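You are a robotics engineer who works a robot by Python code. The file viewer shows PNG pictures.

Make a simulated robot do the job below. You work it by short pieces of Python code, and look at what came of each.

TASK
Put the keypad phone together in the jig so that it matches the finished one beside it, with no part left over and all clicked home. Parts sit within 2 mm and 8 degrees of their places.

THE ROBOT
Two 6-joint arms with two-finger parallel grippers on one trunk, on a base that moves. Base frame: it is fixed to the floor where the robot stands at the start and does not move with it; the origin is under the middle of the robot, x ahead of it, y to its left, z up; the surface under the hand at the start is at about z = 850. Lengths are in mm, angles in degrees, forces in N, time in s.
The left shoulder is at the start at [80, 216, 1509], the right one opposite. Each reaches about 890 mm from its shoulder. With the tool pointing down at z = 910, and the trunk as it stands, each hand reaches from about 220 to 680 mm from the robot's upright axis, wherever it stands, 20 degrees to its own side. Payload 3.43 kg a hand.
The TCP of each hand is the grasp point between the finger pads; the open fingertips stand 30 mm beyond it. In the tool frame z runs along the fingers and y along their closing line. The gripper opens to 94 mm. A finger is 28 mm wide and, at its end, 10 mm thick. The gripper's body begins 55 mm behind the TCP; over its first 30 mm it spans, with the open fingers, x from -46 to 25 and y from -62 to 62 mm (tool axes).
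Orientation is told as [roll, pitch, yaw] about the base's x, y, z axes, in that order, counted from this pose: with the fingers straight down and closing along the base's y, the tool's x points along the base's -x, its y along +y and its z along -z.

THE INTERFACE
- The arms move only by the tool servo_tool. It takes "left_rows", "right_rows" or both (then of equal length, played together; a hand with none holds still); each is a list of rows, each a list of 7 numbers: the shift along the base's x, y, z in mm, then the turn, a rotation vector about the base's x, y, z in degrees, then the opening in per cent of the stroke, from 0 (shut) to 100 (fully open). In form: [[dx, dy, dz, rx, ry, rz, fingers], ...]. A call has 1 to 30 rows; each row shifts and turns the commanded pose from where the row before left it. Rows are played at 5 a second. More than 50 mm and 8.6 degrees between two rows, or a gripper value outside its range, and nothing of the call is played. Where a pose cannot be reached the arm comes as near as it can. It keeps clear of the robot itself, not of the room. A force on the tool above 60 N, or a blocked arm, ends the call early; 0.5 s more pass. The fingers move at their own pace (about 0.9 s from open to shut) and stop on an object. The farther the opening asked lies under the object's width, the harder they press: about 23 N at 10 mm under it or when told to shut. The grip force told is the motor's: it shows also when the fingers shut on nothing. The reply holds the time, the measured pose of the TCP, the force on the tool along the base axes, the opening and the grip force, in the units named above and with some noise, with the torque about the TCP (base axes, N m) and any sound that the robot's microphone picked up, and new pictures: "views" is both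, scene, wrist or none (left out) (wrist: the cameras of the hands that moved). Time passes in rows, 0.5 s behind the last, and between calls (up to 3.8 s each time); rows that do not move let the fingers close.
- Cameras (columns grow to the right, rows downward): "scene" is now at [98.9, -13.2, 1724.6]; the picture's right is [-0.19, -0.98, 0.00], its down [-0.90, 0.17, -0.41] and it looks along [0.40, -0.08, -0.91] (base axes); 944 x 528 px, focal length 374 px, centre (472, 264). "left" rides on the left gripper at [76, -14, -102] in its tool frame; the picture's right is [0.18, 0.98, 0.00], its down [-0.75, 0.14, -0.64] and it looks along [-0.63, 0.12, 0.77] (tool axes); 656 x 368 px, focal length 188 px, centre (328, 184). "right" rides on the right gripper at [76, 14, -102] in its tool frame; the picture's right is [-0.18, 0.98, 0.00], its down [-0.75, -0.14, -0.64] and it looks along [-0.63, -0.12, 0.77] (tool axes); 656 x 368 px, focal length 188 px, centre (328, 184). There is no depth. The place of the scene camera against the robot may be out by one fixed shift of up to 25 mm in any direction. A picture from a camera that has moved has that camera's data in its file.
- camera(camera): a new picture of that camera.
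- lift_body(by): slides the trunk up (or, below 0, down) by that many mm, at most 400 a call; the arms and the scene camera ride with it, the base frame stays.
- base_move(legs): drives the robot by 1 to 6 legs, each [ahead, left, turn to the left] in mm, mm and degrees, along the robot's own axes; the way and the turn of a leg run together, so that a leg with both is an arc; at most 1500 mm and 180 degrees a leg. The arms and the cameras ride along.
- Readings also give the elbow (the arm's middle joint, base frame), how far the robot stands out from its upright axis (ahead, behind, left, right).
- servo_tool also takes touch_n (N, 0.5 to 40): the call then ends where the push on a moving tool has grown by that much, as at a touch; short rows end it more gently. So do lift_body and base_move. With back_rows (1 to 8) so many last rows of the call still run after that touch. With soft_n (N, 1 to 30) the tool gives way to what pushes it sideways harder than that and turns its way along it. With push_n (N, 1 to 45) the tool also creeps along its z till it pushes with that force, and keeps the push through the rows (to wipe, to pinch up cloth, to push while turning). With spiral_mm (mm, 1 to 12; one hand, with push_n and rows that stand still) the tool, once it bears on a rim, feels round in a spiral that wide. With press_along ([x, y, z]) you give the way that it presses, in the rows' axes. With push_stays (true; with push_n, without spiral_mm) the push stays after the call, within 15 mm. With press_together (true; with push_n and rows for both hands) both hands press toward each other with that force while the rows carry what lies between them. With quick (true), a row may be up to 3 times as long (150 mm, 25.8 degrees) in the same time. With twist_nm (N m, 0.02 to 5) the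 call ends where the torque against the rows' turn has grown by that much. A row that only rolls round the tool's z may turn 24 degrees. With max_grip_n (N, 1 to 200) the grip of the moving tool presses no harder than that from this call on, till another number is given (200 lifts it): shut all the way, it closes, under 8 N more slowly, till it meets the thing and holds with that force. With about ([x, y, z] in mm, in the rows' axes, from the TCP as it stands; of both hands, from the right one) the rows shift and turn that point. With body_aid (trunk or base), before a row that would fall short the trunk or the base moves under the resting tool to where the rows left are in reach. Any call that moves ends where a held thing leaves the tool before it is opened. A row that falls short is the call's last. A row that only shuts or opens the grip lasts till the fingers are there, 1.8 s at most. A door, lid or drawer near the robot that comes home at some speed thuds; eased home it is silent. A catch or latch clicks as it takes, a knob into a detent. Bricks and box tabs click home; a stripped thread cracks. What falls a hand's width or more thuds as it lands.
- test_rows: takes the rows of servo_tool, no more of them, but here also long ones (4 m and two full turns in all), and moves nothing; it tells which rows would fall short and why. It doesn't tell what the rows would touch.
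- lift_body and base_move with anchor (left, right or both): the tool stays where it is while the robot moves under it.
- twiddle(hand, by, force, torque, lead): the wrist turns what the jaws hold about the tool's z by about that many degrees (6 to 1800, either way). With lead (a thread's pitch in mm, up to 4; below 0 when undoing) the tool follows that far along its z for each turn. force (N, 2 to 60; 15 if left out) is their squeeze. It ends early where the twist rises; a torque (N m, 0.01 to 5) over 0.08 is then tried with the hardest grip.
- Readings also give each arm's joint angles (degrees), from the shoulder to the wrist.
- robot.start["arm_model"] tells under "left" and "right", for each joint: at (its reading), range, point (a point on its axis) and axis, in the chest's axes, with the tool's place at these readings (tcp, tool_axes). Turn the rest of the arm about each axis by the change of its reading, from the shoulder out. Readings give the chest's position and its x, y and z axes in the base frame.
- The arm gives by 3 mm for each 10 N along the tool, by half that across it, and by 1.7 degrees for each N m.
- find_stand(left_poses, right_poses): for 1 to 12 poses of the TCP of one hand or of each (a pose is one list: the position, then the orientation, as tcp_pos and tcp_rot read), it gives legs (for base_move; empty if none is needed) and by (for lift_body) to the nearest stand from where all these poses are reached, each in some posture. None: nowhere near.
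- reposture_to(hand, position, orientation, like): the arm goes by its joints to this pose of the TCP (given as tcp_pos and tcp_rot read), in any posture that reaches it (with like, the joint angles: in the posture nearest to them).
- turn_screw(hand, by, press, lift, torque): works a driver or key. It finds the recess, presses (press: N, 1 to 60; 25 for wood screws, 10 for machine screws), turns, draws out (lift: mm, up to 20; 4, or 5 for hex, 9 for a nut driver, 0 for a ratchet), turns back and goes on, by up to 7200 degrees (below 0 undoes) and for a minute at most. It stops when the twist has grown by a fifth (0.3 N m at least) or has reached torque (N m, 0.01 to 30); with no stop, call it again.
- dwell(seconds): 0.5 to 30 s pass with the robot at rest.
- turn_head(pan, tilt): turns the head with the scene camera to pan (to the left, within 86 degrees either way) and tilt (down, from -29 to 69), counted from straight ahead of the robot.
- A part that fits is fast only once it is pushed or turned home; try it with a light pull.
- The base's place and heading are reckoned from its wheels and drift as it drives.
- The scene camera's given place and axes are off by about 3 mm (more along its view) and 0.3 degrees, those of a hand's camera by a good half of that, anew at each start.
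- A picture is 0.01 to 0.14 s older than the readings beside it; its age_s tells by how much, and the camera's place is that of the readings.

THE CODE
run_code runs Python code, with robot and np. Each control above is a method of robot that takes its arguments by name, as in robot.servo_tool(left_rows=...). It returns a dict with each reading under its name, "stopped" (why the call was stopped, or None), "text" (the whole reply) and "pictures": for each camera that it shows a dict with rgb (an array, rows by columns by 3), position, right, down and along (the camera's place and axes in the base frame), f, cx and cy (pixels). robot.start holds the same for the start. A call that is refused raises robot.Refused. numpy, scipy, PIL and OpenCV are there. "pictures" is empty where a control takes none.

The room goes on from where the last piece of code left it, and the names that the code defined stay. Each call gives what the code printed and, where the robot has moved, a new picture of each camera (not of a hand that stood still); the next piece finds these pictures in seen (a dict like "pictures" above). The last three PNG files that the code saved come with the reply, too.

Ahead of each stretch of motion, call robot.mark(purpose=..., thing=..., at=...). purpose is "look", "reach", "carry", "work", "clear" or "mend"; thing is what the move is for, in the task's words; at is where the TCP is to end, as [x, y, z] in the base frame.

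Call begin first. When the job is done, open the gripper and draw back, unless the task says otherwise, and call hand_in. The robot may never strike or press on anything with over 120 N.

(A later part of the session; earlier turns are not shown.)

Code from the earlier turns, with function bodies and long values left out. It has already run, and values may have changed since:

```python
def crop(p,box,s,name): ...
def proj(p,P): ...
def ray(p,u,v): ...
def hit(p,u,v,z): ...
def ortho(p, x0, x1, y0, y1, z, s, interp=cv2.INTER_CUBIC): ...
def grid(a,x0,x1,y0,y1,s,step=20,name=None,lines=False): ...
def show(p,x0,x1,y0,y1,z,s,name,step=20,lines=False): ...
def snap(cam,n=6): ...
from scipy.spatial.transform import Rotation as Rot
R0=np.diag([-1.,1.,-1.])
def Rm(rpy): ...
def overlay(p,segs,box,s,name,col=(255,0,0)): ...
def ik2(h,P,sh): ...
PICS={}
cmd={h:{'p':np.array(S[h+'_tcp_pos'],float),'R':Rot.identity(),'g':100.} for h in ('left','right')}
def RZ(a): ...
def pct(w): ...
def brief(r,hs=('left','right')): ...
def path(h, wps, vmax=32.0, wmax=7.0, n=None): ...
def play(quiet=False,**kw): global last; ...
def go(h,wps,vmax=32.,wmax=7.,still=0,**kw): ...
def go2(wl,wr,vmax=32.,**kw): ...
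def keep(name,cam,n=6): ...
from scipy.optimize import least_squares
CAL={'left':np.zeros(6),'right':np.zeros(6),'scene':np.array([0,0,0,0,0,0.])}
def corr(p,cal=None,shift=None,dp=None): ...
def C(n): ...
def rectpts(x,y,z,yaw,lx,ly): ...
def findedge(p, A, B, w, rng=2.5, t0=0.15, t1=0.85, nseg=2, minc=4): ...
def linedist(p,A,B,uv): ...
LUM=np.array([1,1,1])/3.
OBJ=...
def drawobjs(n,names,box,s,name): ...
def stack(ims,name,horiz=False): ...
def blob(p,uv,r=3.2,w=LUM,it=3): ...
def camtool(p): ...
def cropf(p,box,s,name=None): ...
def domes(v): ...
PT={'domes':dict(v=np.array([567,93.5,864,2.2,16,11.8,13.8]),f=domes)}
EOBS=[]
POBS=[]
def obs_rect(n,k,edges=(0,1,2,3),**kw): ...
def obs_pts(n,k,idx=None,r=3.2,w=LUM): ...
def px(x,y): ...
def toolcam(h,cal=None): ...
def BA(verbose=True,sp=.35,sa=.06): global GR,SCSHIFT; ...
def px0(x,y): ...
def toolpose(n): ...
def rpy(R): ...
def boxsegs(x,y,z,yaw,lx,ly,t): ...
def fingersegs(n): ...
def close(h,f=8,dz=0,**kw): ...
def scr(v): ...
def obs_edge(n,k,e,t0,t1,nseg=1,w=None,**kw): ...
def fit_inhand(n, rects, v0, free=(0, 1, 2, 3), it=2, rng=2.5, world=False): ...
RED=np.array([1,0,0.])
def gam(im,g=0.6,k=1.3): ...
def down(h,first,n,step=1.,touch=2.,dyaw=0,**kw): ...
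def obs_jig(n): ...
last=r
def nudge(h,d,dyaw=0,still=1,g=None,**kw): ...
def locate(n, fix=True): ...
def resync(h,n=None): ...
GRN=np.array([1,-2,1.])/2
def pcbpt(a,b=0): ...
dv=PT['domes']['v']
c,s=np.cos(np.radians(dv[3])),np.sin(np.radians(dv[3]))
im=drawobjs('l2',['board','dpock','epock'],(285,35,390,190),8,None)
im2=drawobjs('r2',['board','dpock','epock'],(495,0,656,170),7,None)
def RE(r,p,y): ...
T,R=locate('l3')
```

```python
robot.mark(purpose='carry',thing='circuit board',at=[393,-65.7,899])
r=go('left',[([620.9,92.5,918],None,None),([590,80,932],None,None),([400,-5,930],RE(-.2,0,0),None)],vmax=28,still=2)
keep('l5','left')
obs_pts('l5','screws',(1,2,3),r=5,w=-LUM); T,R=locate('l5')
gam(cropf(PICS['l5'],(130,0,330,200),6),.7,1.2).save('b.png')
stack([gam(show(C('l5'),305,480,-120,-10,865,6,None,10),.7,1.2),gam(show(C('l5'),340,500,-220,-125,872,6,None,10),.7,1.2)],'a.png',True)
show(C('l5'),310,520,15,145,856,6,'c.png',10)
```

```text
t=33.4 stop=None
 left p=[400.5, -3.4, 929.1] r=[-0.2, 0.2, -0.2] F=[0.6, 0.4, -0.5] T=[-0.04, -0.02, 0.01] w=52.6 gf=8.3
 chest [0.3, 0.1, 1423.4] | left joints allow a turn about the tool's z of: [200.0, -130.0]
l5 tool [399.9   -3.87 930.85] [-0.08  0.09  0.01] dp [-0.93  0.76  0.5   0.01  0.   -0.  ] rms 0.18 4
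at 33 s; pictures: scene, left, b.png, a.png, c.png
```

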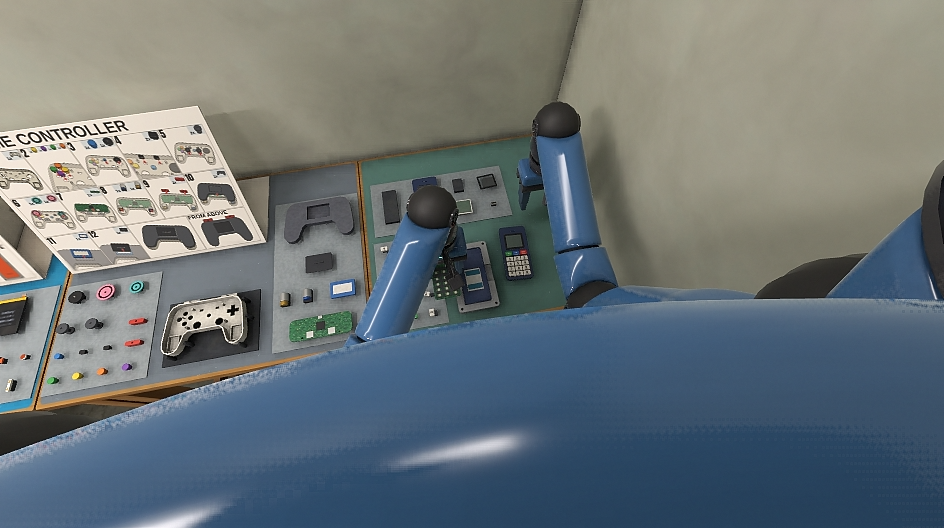

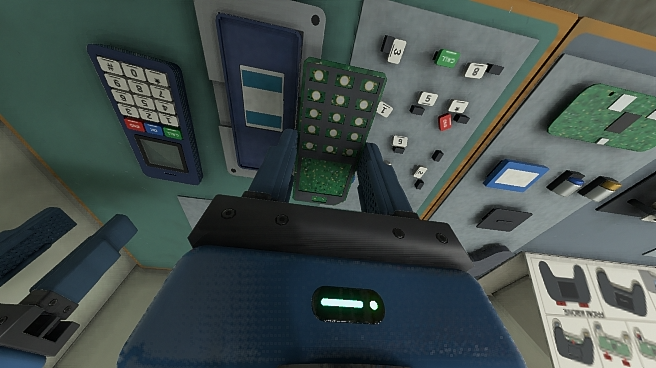

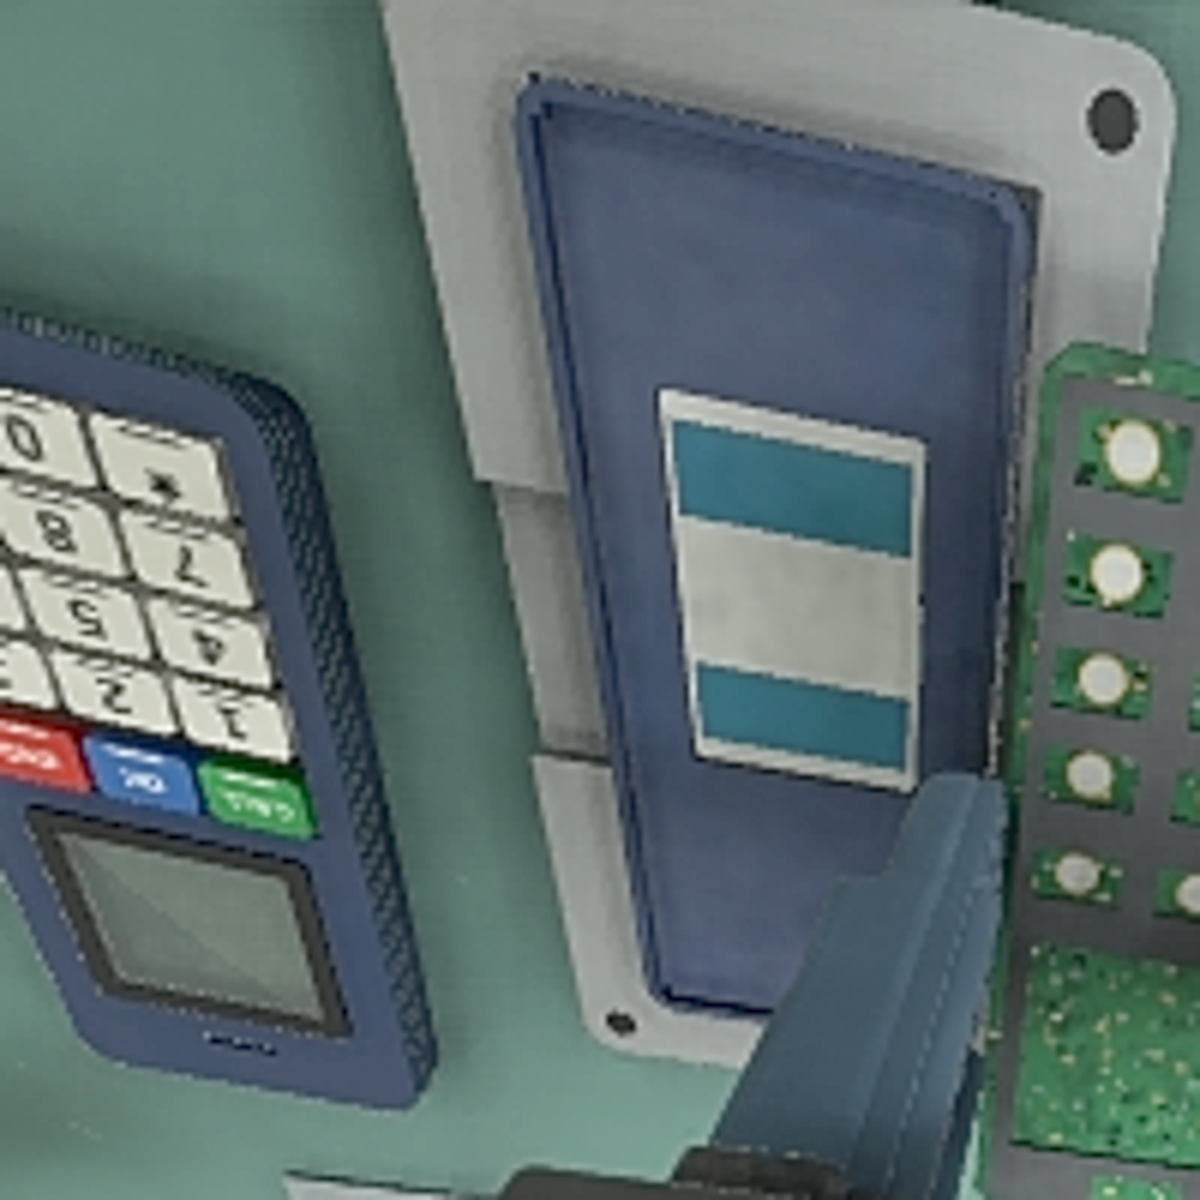

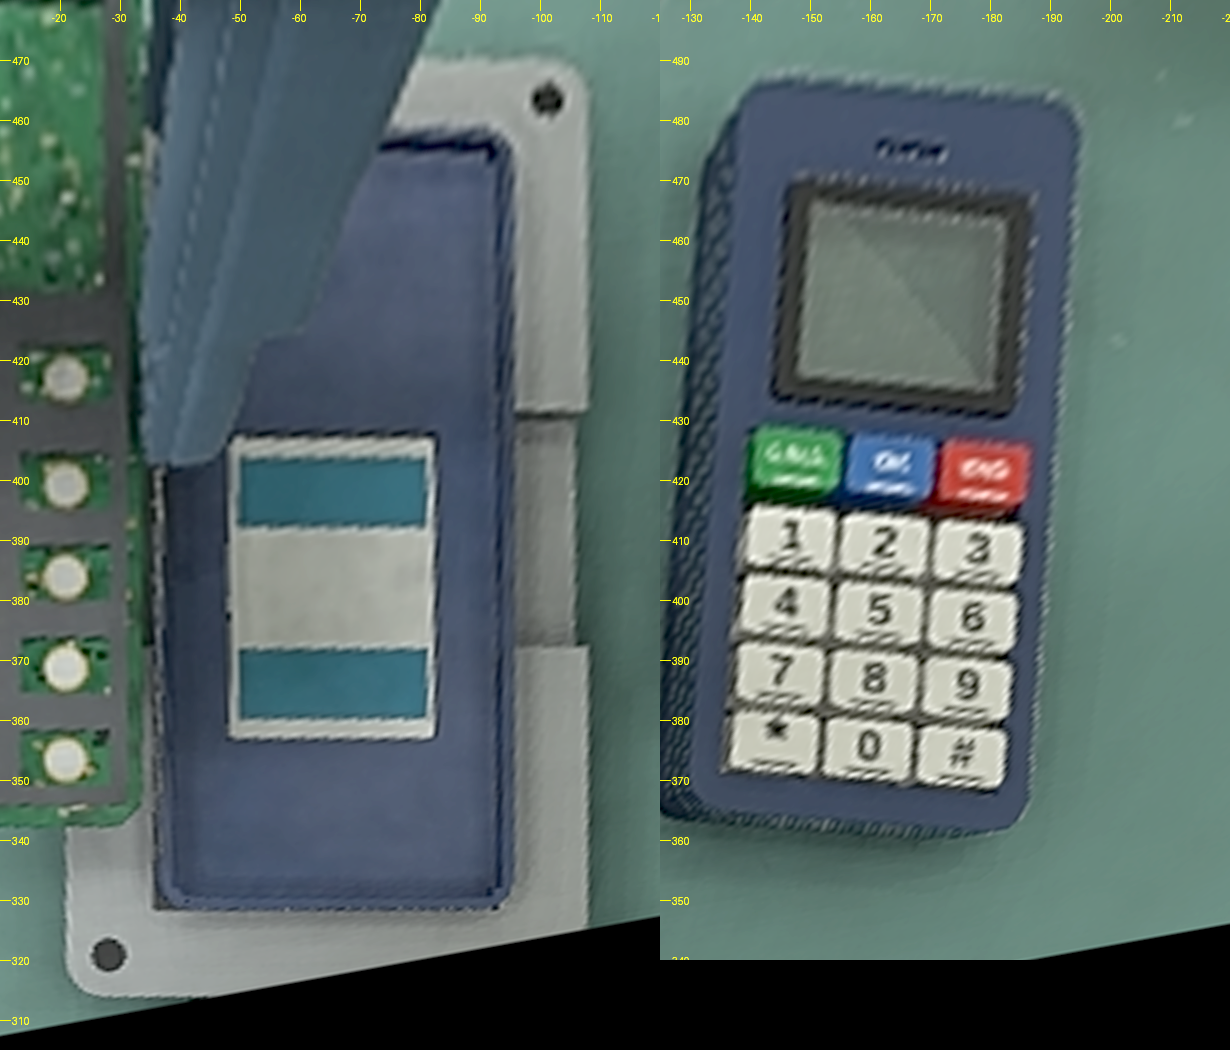

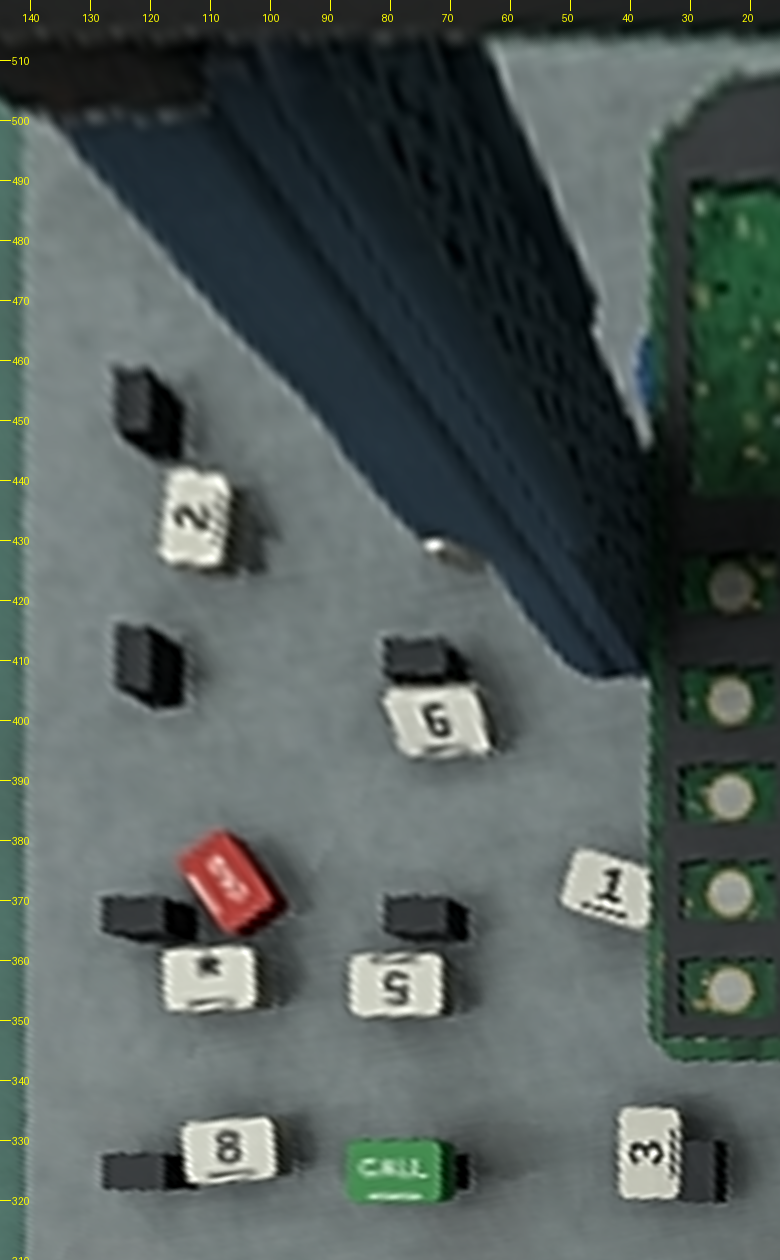

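```python
OBJ['bj1']=dict(v=np.array([398.5,-65.6,864.5,0.3,11.26,30.8]),w=RED); OBJ['bj2']=dict(v=np.array([366.5,-65.7,864.5,0.3,11.26,30.8]),w=RED)
for n in ('l5','r10'):
    for k in ('bj1','bj2'): obs_rect(n,k,rng=2)
obs_edge('l5','jig',1,.08,.33,2,rng=2);obs_edge('l5','jig',1,.66,.88,2,rng=2);obs_edge('l5','jig',3,.05,.13,1,rng=2);obs_edge('l5','jig',2,.75,.9,1,rng=2);obs_edge('l5','jig',0,.72,.9,1,rng=2)
obs_pts('sc3','screws',r=2.2,w=-LUM)
# drop pictures taken under load or with the same view
for n in ('r7','r8','r9','r11','r12'):
    EOBS[:]=[o for o in EOBS if o[0]!=n]; POBS[:]=[o for o in POBS if o[0]!=n]
BA(False,sp=.55,sa=.05)
for k in ('jig','bj1','bj2','rec','mat'): print(k,OBJ[k]['v'].round(2))
print(PT['screws']['v'].round(2),PT['domes']['v'].round(2),CAL)
def toolview(n):
    p=C(n); t=toolcam(p['cam']); p=dict(p); p.update({k:R0@t[k] for k in ('position','right','down','along')}); return p
def pose_pts(v,L): return Rot.from_euler('xyz',[v[4],v[5],v[3]],degrees=True).apply(L)+v[:3]
DL=domes([-53,0,0,0]+list(PT['domes']['v'][4:]))
def fit_domes(p,v0,idx=range(15),free=(0,1,2,3,4,5),r=5.5):
    v=np.array(v0,float); free=list(free); idx=list(idx)
    uv=np.array([blob(p,a,r) for a in proj(p,pose_pts(v,DL[idx]))])
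    def res(x):
        u=v.copy();u[free]=x; return (proj(p,pose_pts(u,DL[idx]))-uv).ravel()
    s=least_squares(res,v[free],loss='soft_l1',f_scale=.15); v[free]=s.x; print('domes',v.round(2),'rms',np.sqrt((s.fun**2).mean()).round(3)); return v
for n in ('l3','l4','l5'): vh=fit_domes(toolview(n),[0,0,-29.2,0,0,0])
T,R=toolpose('l5'); print(T,rpy(R))
sv=PT['screws']['v']; JX,JY=(sv[:2]+OBJ['jig']['v'][:2])/2; print(JX,JY)
segs=boxsegs(JX,JY,867,0,128,58,0)[:1]+boxsegs(JX,JY,867,0,124,54,2.5)
gam(overlay(C('l5'),segs,(200,0,320,180),8,None),.7,1.2).save('b.png')
```

```text
jig [392.95 -65.64 862.49   0.07 158.48  88.31]
bj1 [397.92 -65.81 865.51   0.26  11.48  30.75]
bj2 [366.17 -65.96 865.33   0.17  11.56  30.96]
rec [383.91 -65.53 862.68   0.02  51.59  35.13]
mat [608.45 -25.46 850.54  -0.04 151.45 331.36]
[392.96 -65.69 862.86  -0.04 144.22  73.84] [567.67  90.64 860.82   2.17  16.54  12.    14.03] {'left': array([-0.66835914,  0.35968441, -2.26801907, -0.16546974, -0.1359576 ,  0.14815428]), 'right': array([-1.06541783, -0.72443704,  0.93413054, -0.04693021, -0.09599344, -0.21499115]), 'scene': array([-0.00018045,  0.00039441,  0.0001677 , -0.08004004,  0.11235247, -0.04368645])}
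domes [ -0.89  -0.42 -29.28   0.2    0.01   0.41] rms 0.086
domes [ -0.28  -0.07 -29.58  -0.09  -0.05   0.47] rms 0.1
domes [ -0.25  -0.05 -29.59  -0.07  -0.2    0.53] rms 0.071
[400.29662547  -4.44356871 930.59981137] [-0.08534171  0.10638826  0.0123338 ]
392.95248073682603 -65.66854282924953
at 33 s; pictures: b.png
```

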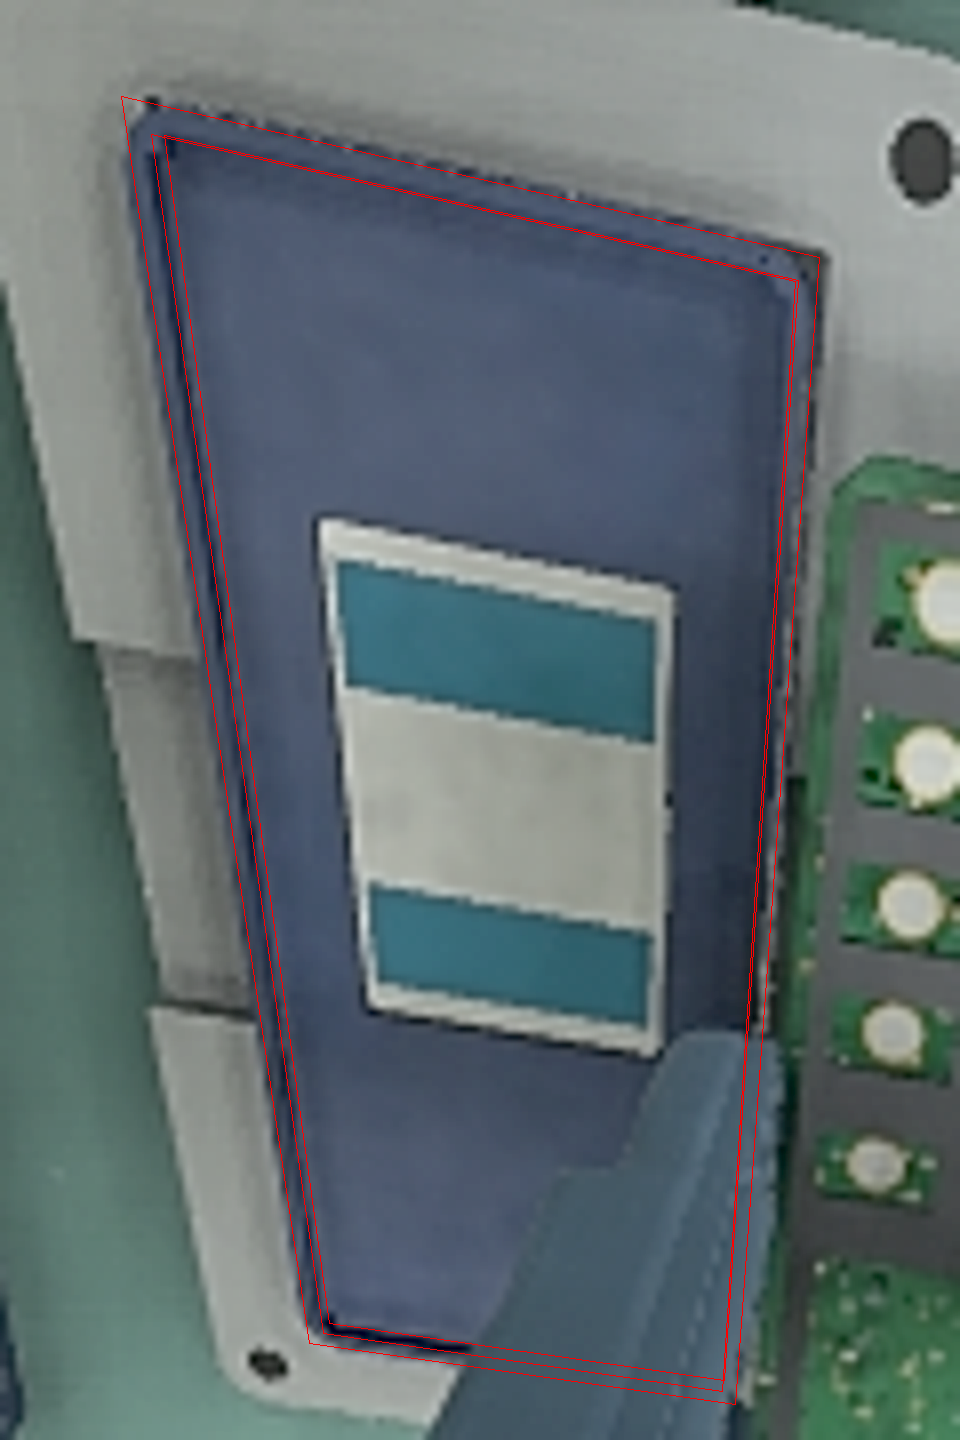

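```python
r=go('left',[([393.2,-60,916],RE(0,-.35,0.05),None),([393.1,-65.7,902.5],None,None)],vmax=16,still=3)
keep('l6','left')
def obs_jigL(n):
    EOBS[:]=[o for o in EOBS if not(o[0]==n and o[1]=='jig')]
    obs_pts(n,'screws',(2,3),r=6,w=-LUM)
    obs_edge(n,'jig',1,.68,.93,2,rng=2.5);obs_edge(n,'jig',3,.07,.32,2,rng=2.5);obs_edge(n,'jig',2,.1,.9,3,rng=2.5)
obs_jigL('l6'); T,R=locate('l6')
vh=fit_domes(toolview('l6'),vh); vw=fit_domes(C('l6'),[T[0]-.25,T[1],T[2]-29.6,0,0,0])
gam(overlay(C('l6'),segs[1:2],(250,20,420,215),6,None),.7,1.2).save('b.png')
gam(show(C('l6'),310,380,-115,-15,867.5,12,None,10),.7,1.2).save('a.png')
```

```text
t=35.2 stop=None
 left p=[393.8, -65.1, 904.1] r=[-0.2, -0.2, -0.1] F=[0.4, -0.4, 0.1] T=[0.0, 0.04, -0.02] w=52.6 gf=8.7
 chest [0.1, -0.0, 1423.4] | left joints allow a turn about the tool's z of: [210.0, -130.0]
l6 tool [393.49 -66.16 903.4 ] [-0.09 -0.3  -0.04] dp [-1.26 -0.23 -0.08 -0.01  0.01 -0.02] rms 1.2 8
domes [ -0.27  -0.05 -29.56  -0.08  -0.19   0.51] rms 0.071
domes [393.37 -66.26 873.84  -0.12  -0.29   0.21] rms 0.071
at 35 s; pictures: scene, left, b.png, a.png
```

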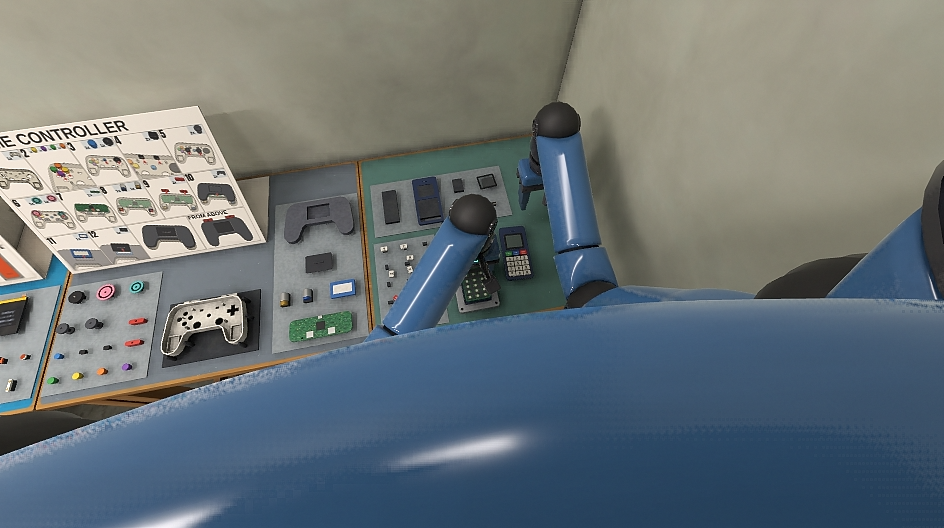

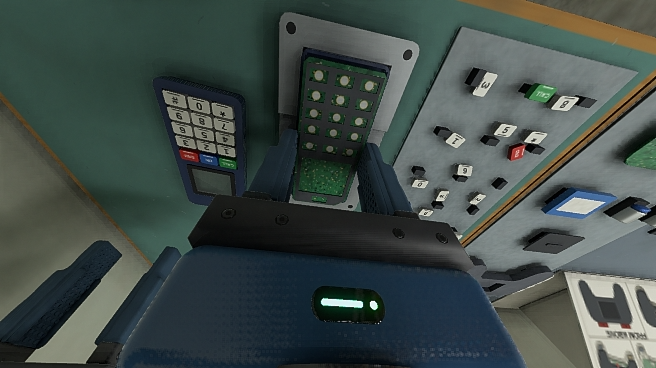

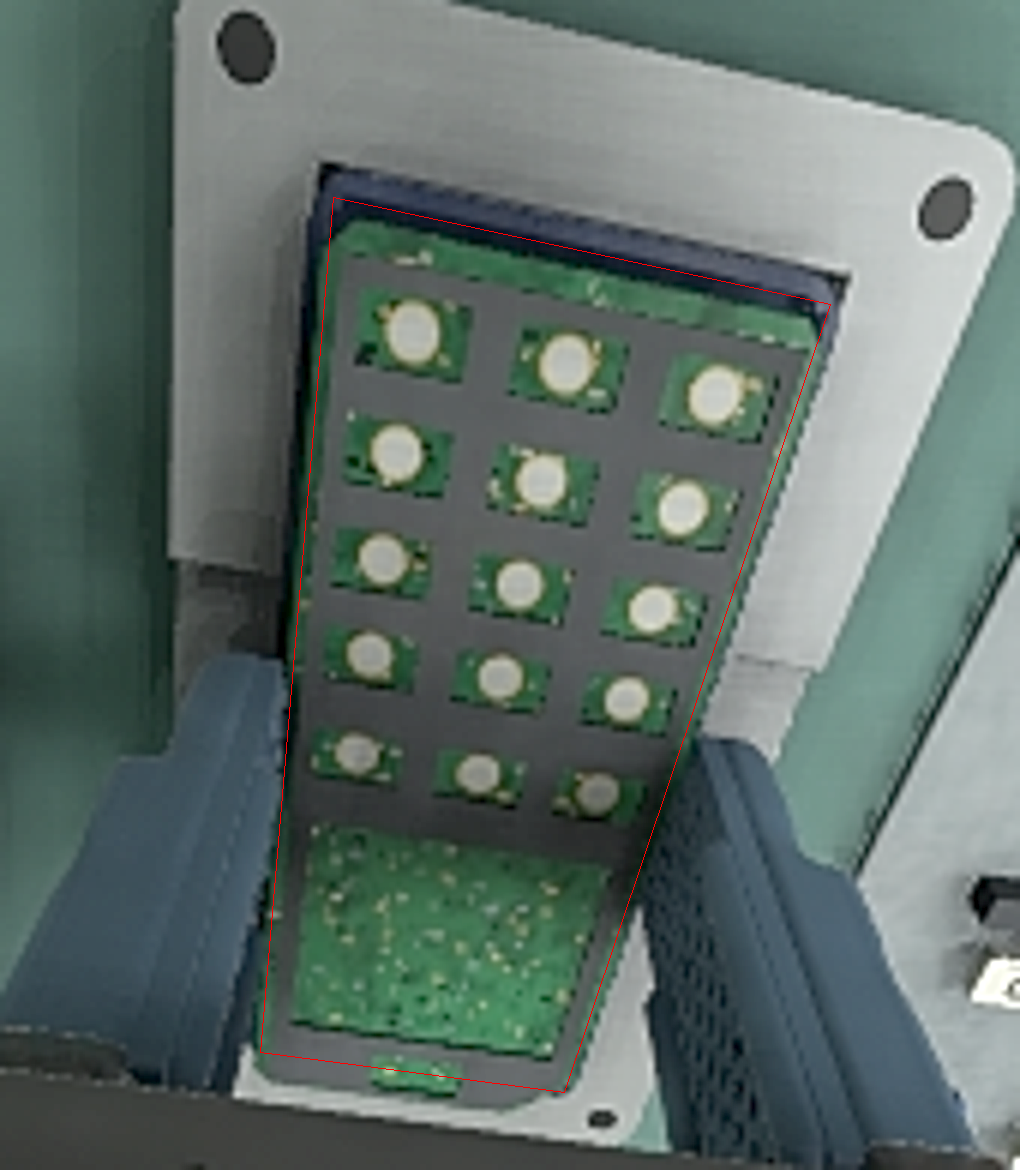

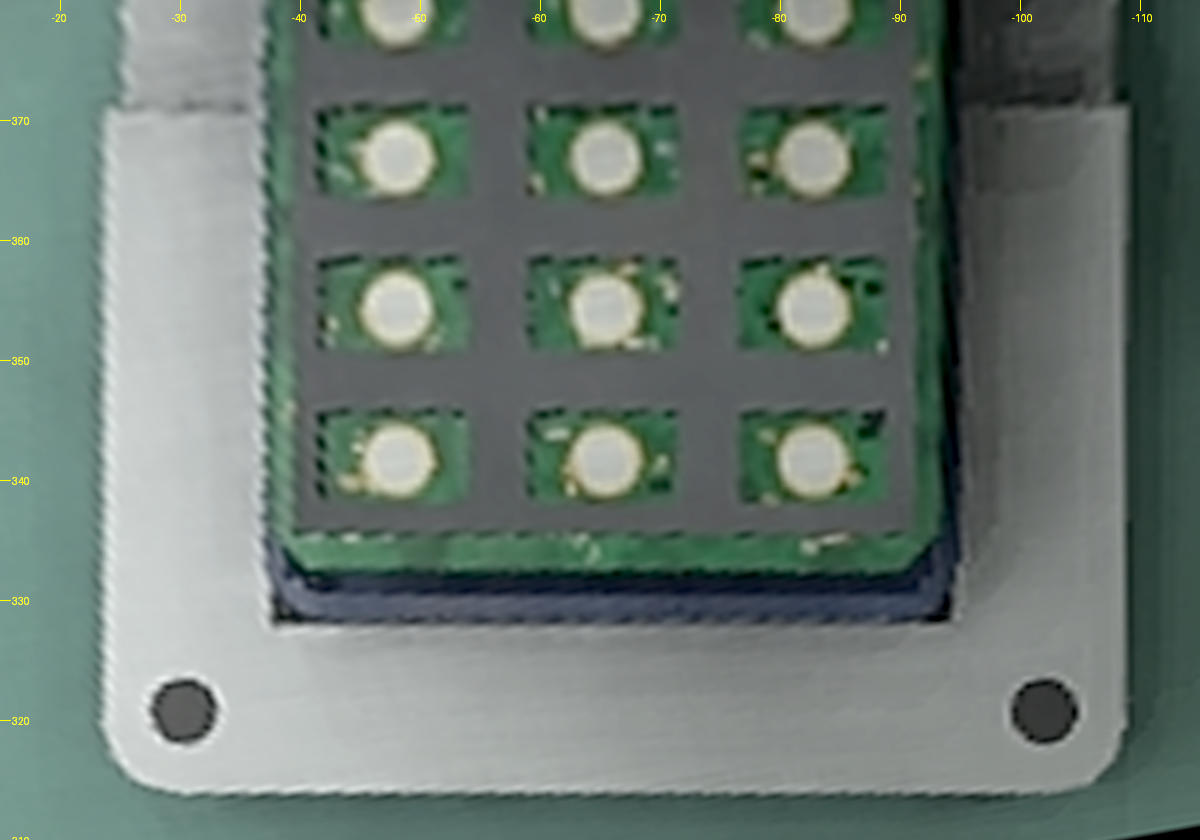

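```python
g=cmd['left']['g']
r=play(left_rows=[[-.45,.55,-1.2,0.1,-0.1,0.1,g],[0,0,-.8,0,0,0,g],[0,0,-.5,0,0,0,g]]+[[0,0,-.6,0,0,0,g]]*7,touch_n=2.5)
keep('l7','left'); obs_jigL('l7'); T,R=locate('l7')
vh=fit_domes(toolview('l7'),vh); vw=fit_domes(C('l7'),[T[0]-.25,T[1],T[2]-29.6,0,0,0])
gam(overlay(C('l7'),segs[1:2],(250,20,420,215),6,None),.7,1.2).save('b.png')
gam(show(C('l7'),310,380,-115,-15,867.5,12,None,10),.7,1.2).save('a.png')
```

```text
t=37.3 stop=stopped in row 8 (left hand): the force on the tool changed by as much as was asked; the commanded pose now lies on the row's line, as far along as the tool got
 left p=[393.7, -64.2, 899.6] r=[-0.1, -0.2, -0.1] F=[-0.4, 0.0, 1.0] T=[0.04, 0.01, 0.01] w=52.6 gf=8.2
 chest [-0.0, -0.0, 1423.4] | left joints allow a turn about the tool's z of: [210.0, -130.0] / stopped in row 8 (left hand): the force on the tool changed by as much as was asked; the commanded pose now lies on the row's line, as far along as the tool got
l7 tool [393.26 -64.91 899.74] [-0.14 -0.36 -0.  ] dp [-1.47 -1.16 -0.41 -0.01  0.01 -0.01] rms 1.41 8
domes [ -0.26  -0.04 -29.57  -0.06  -0.13   0.48] rms 0.066
domes [393.19 -65.03 870.17  -0.07  -0.27   0.12] rms 0.066
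at 37 s; pictures: scene, left, b.png, a.png
```

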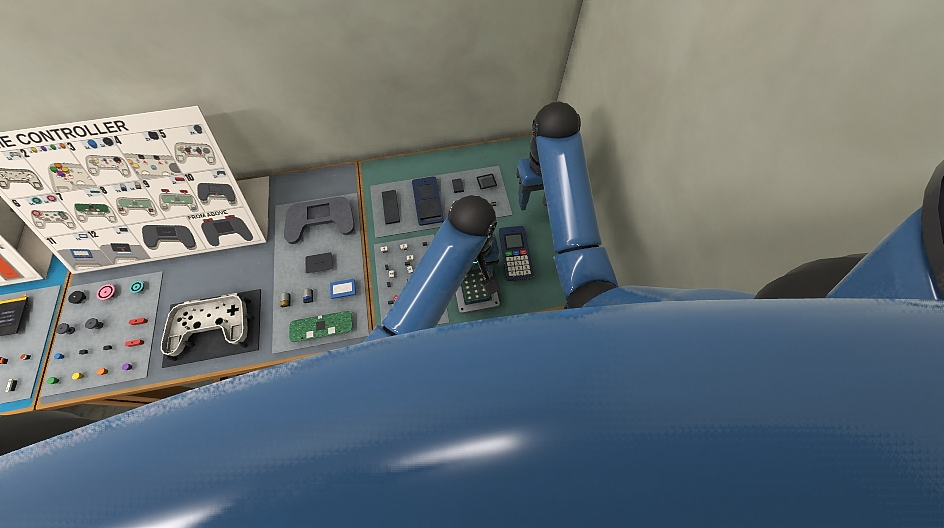

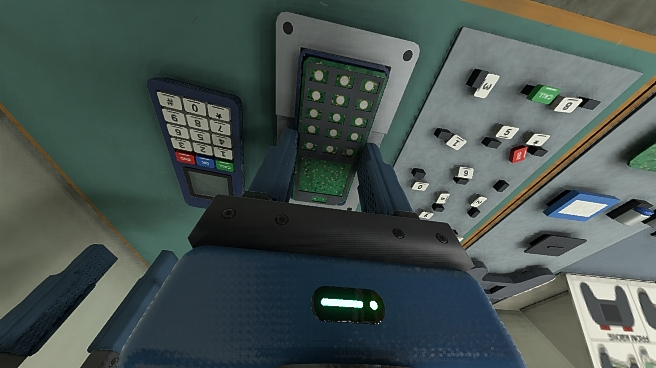

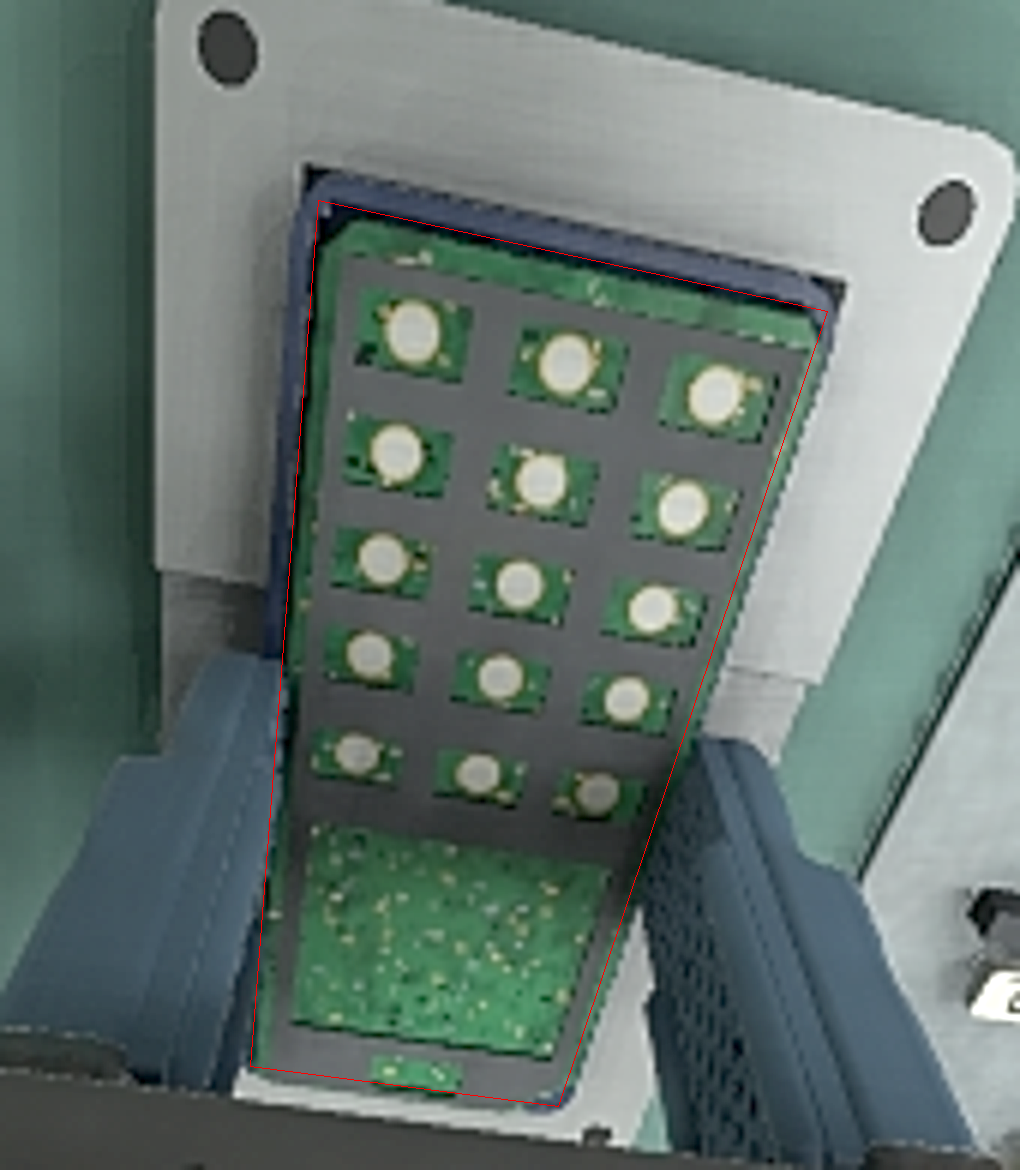

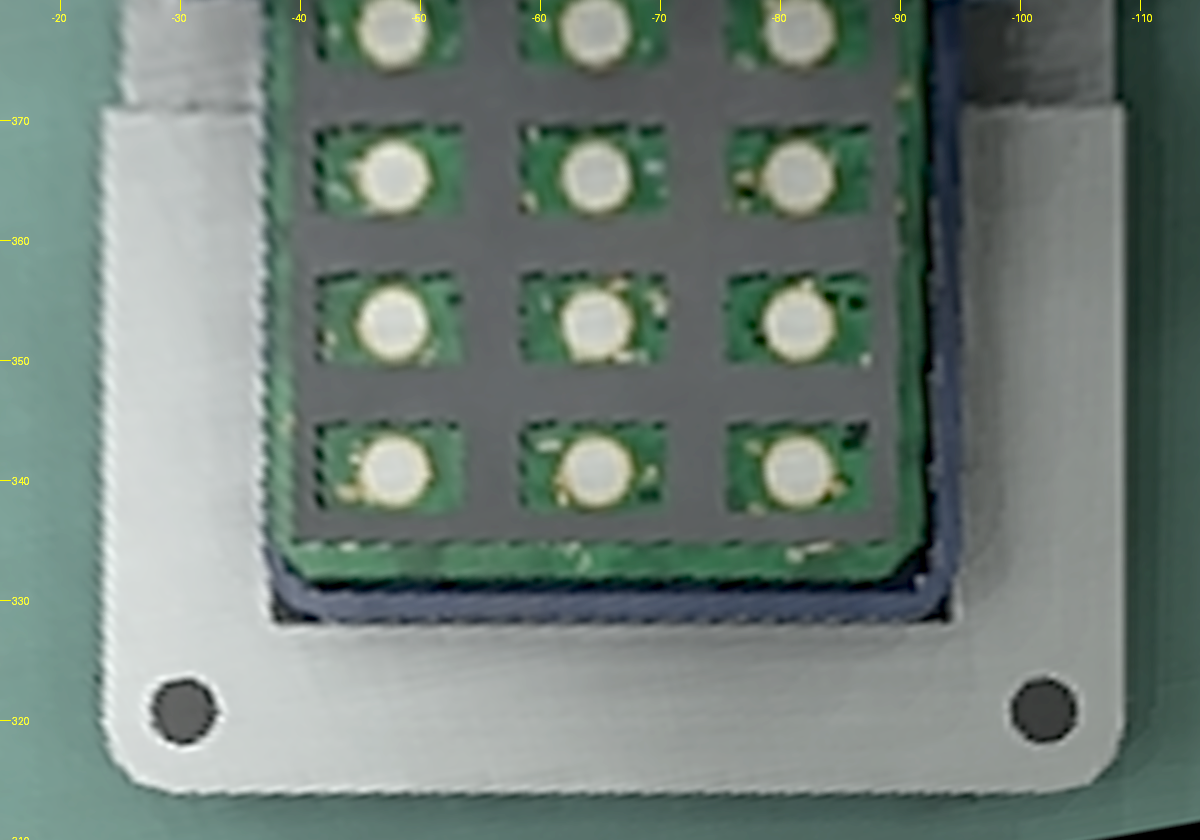

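```python
r=play(left_rows=[[-.3,-.7,.5,0,0,0.05,g],[0,0,0,0,0,0,g],[0,0,0,0,0,0,g],[0,0,0,0,0,0,g]]+[[0,0,-.6,0,0,0,g]]*8,touch_n=2.5)
keep('l8','left'); obs_jigL('l8'); T,R=locate('l8')
vh=fit_domes(toolview('l8'),vh); vw=fit_domes(C('l8'),[T[0]-.25,T[1],T[2]-29.6,0,0,0])
gam(show(C('l8'),310,380,-115,-15,867.5,12,None,10),.7,1.2).save('a.png')
```

```text
t=39.4 stop=stopped in row 8 (left hand): the force on the tool changed by as much as was asked; the commanded pose now lies on the row's line, as far along as the tool got
 left p=[393.2, -65.9, 899.2] r=[-0.1, -0.2, -0.1] F=[0.7, -0.3, 0.1] T=[-0.02, 0.0, 0.01] w=52.6 gf=8.8
 chest [-0.0, 0.1, 1423.4] | left joints allow a turn about the tool's z of: [210.0, -130.0] / stopped in row 8 (left hand): the force on the tool changed by as much as was asked; the commanded pose now lies on the row's line, as far along as the tool got
l8 tool [392.4  -65.81 899.41] [ 0.   -0.33  0.02] dp [ 0.22 -0.55  0.47 -0.01 -0.01 -0.02] rms 1.15 11
domes [ -0.26  -0.05 -29.57  -0.07  -0.18   0.51] rms 0.071
domes [392.3  -65.86 869.84  -0.05  -0.18   0.19] rms 0.071
at 39 s; pictures: scene, a.png
```

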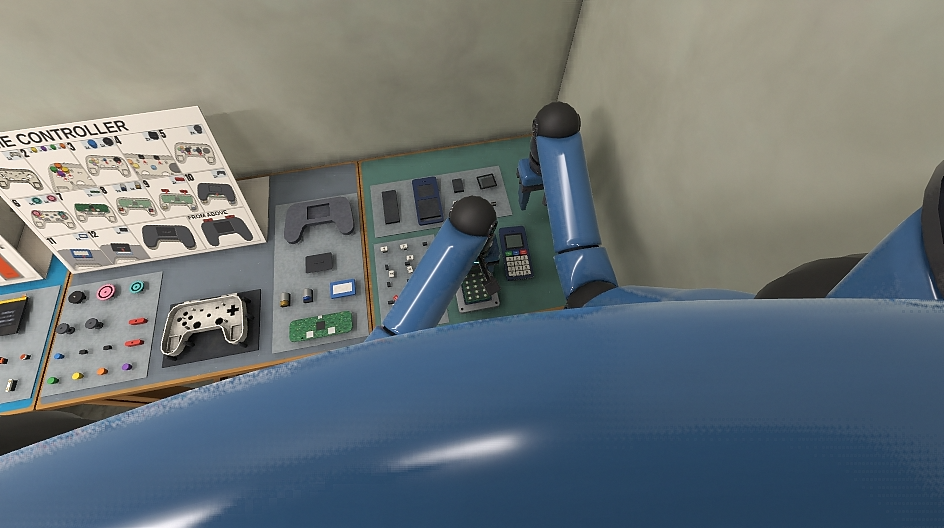

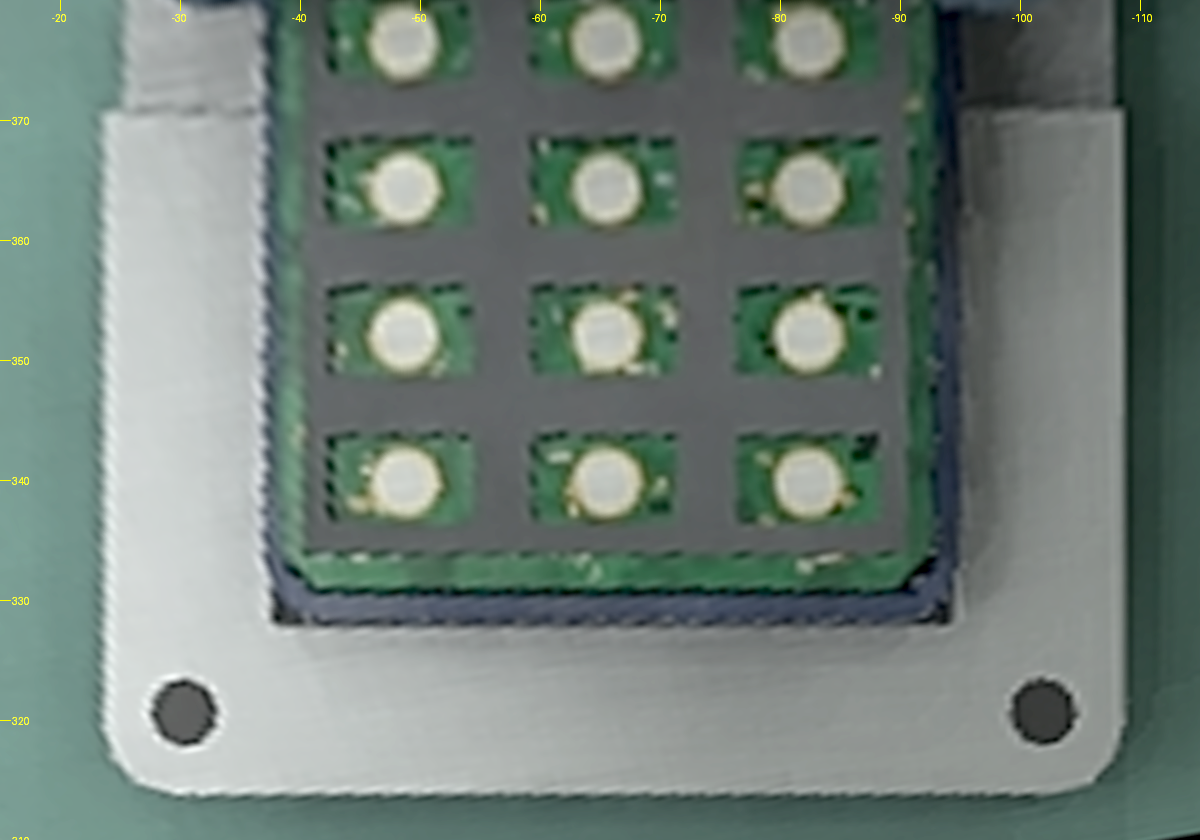

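```python
r=nudge('left',[.5,.1,0],still=3)
keep('l9','left'); obs_jigL('l9'); T,R=locate('l9')
vw=fit_domes(C('l9'),[T[0]-.25,T[1],T[2]-29.6,0,0,0])
if abs(vw[0]-392.9)<.35 and abs(vw[1]+65.67)<.3:
    r=nudge('left',[0,0,0],g=60,still=1)
    keep('l10','left'); obs_jigL('l10'); T,R=locate('l10')
    vw=fit_domes(C('l10'),[392.9,-65.7,867.6,0,0,0])
    gam(cropf(PICS['l10'],(250,20,420,215),6),.7,1.2).save('b.png')
```

```text
t=40.2 stop=None
 left p=[393.2, -65.9, 899.2] r=[-0.1, -0.2, -0.1] F=[-1.4, 0.2, 1.7] T=[0.01, 0.05, 0.0] w=52.6 gf=8.5
 chest [-0.0, -0.0, 1423.4] | left joints allow a turn about the tool's z of: [210.0, -130.0]
l9 tool [392.41 -65.82 899.41] [ 0.   -0.33  0.02] dp [ 0.22 -0.56  0.46 -0.01 -0.01 -0.02] rms 1.2 11
domes [392.32 -65.87 869.84  -0.05  -0.16   0.18] rms 0.068
at 40 s; pictures: scene
```

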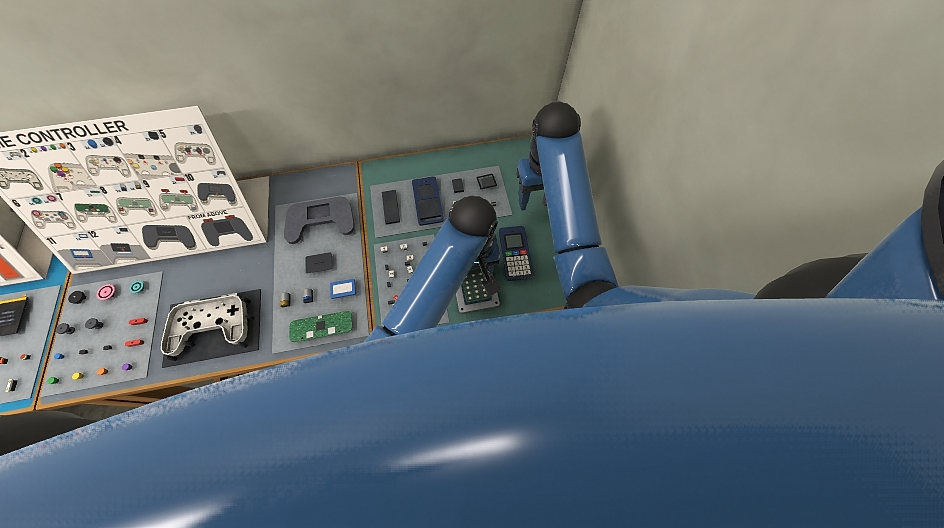

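```python
r=nudge('left',[0,0,.7],still=3)
keep('l9','left'); obs_jigL('l9'); T,R=locate('l9')
vw=fit_domes(C('l9'),[T[0]-.25,T[1],T[2]-29.6,0,0,0])
if abs(vw[0]-392.9)<.38 and abs(vw[1]+65.67)<.32:
    r=nudge('left',[0,0,0],g=60,still=1)
    keep('l10','left'); obs_jigL('l10'); T,R=locate('l10')
    vw=fit_domes(C('l10'),[392.9,-65.7,867.6,0,0,0])
    gam(cropf(PICS['l10'],(250,20,420,215),6),.7,1.2).save('b.png')
```

```text
t=41.1 stop=None
 left p=[391.6, -64.0, 899.0] r=[-0.1, -0.2, -0.1] F=[0.6, -0.8, 0.2] T=[-0.02, 0.01, 0.0] w=52.6 gf=8.2
 chest [0.1, -0.0, 1423.4] | left joints allow a turn about the tool's z of: [210.0, -130.0]
l9 tool [392.51 -65.81 900.  ] [-0.01 -0.36  0.03] dp [ 0.28 -0.53  0.52 -0.01 -0.01 -0.02] rms 1.27 11
domes [392.44 -65.86 870.44  -0.05  -0.19   0.15] rms 0.065
at 41 s; pictures: scene
```

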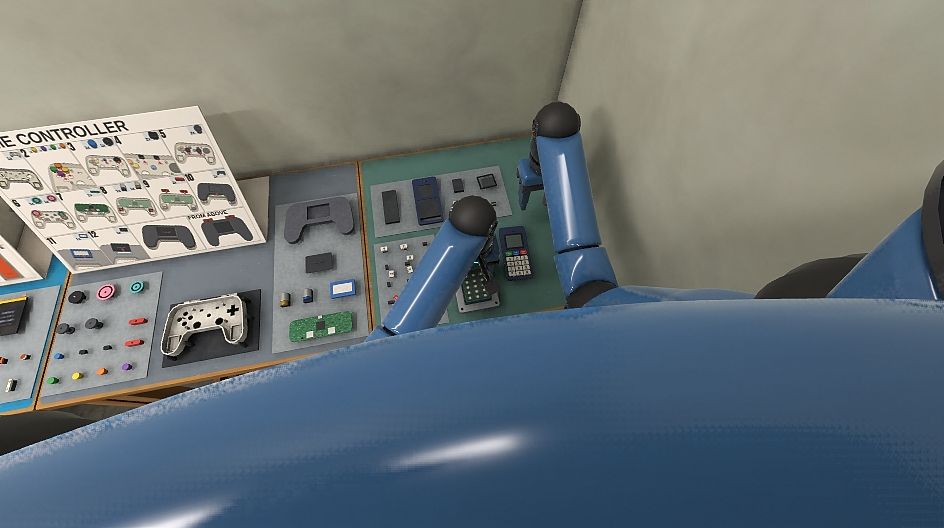

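```python
r=nudge('left',[.4,.1,-.3],still=2)
keep('l9','left'); obs_jigL('l9'); T,R=locate('l9')
vw=fit_domes(C('l9'),[T[0]-.25,T[1],T[2]-29.6,0,0,0])
if abs(vw[0]-392.9)<.48 and abs(vw[1]+65.67)<.35:
    r=nudge('left',[0,0,0],g=60,still=1)
    keep('l10','left'); obs_jigL('l10'); T,R=locate('l10')
    vw=fit_domes(C('l10'),[392.9,-65.7,867.6,0,0,0])
    gam(cropf(PICS['l10'],(250,20,420,215),6),.7,1.2).save('b.png')
```

```text
t=41.8 stop=None
 left p=[391.9, -64.0, 898.6] r=[-0.2, -0.2, -0.1] F=[0.1, 0.0, -0.4] T=[0.02, 0.03, -0.03] w=52.6 gf=8.4
 chest [0.1, -0.0, 1423.4] | left joints allow a turn about the tool's z of: [210.0, -130.0]
l9 tool [392.77 -65.88 899.59] [-0.01 -0.36  0.02] dp [ 0.23 -0.59  0.51 -0.01 -0.01 -0.02] rms 1.14 11
domes [392.69 -65.94 870.02  -0.05  -0.19   0.15] rms 0.07
t=43.2 stop=None
 left p=[393.2, -64.5, 900.3] r=[0.3, -0.2, 0.3] F=[-0.5, 0.5, 0.2] T=[0.01, -0.01, 0.01] w=59.6 gf=0.1
 chest [0.1, -0.0, 1423.4] | left joints allow a turn about the tool's z of: [210.0, -130.0]
l10 tool [393.54 -65.75 899.98] [ 0.25 -0.44  0.42] dp [-0.83 -0.06  0.53 -0.    0.   -0.01] rms 1.42 10
domes [393.14 -66.07 867.62   0.28  -0.5   -1.01] rms 0.109
at 43 s; pictures: scene, left, b.png
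```

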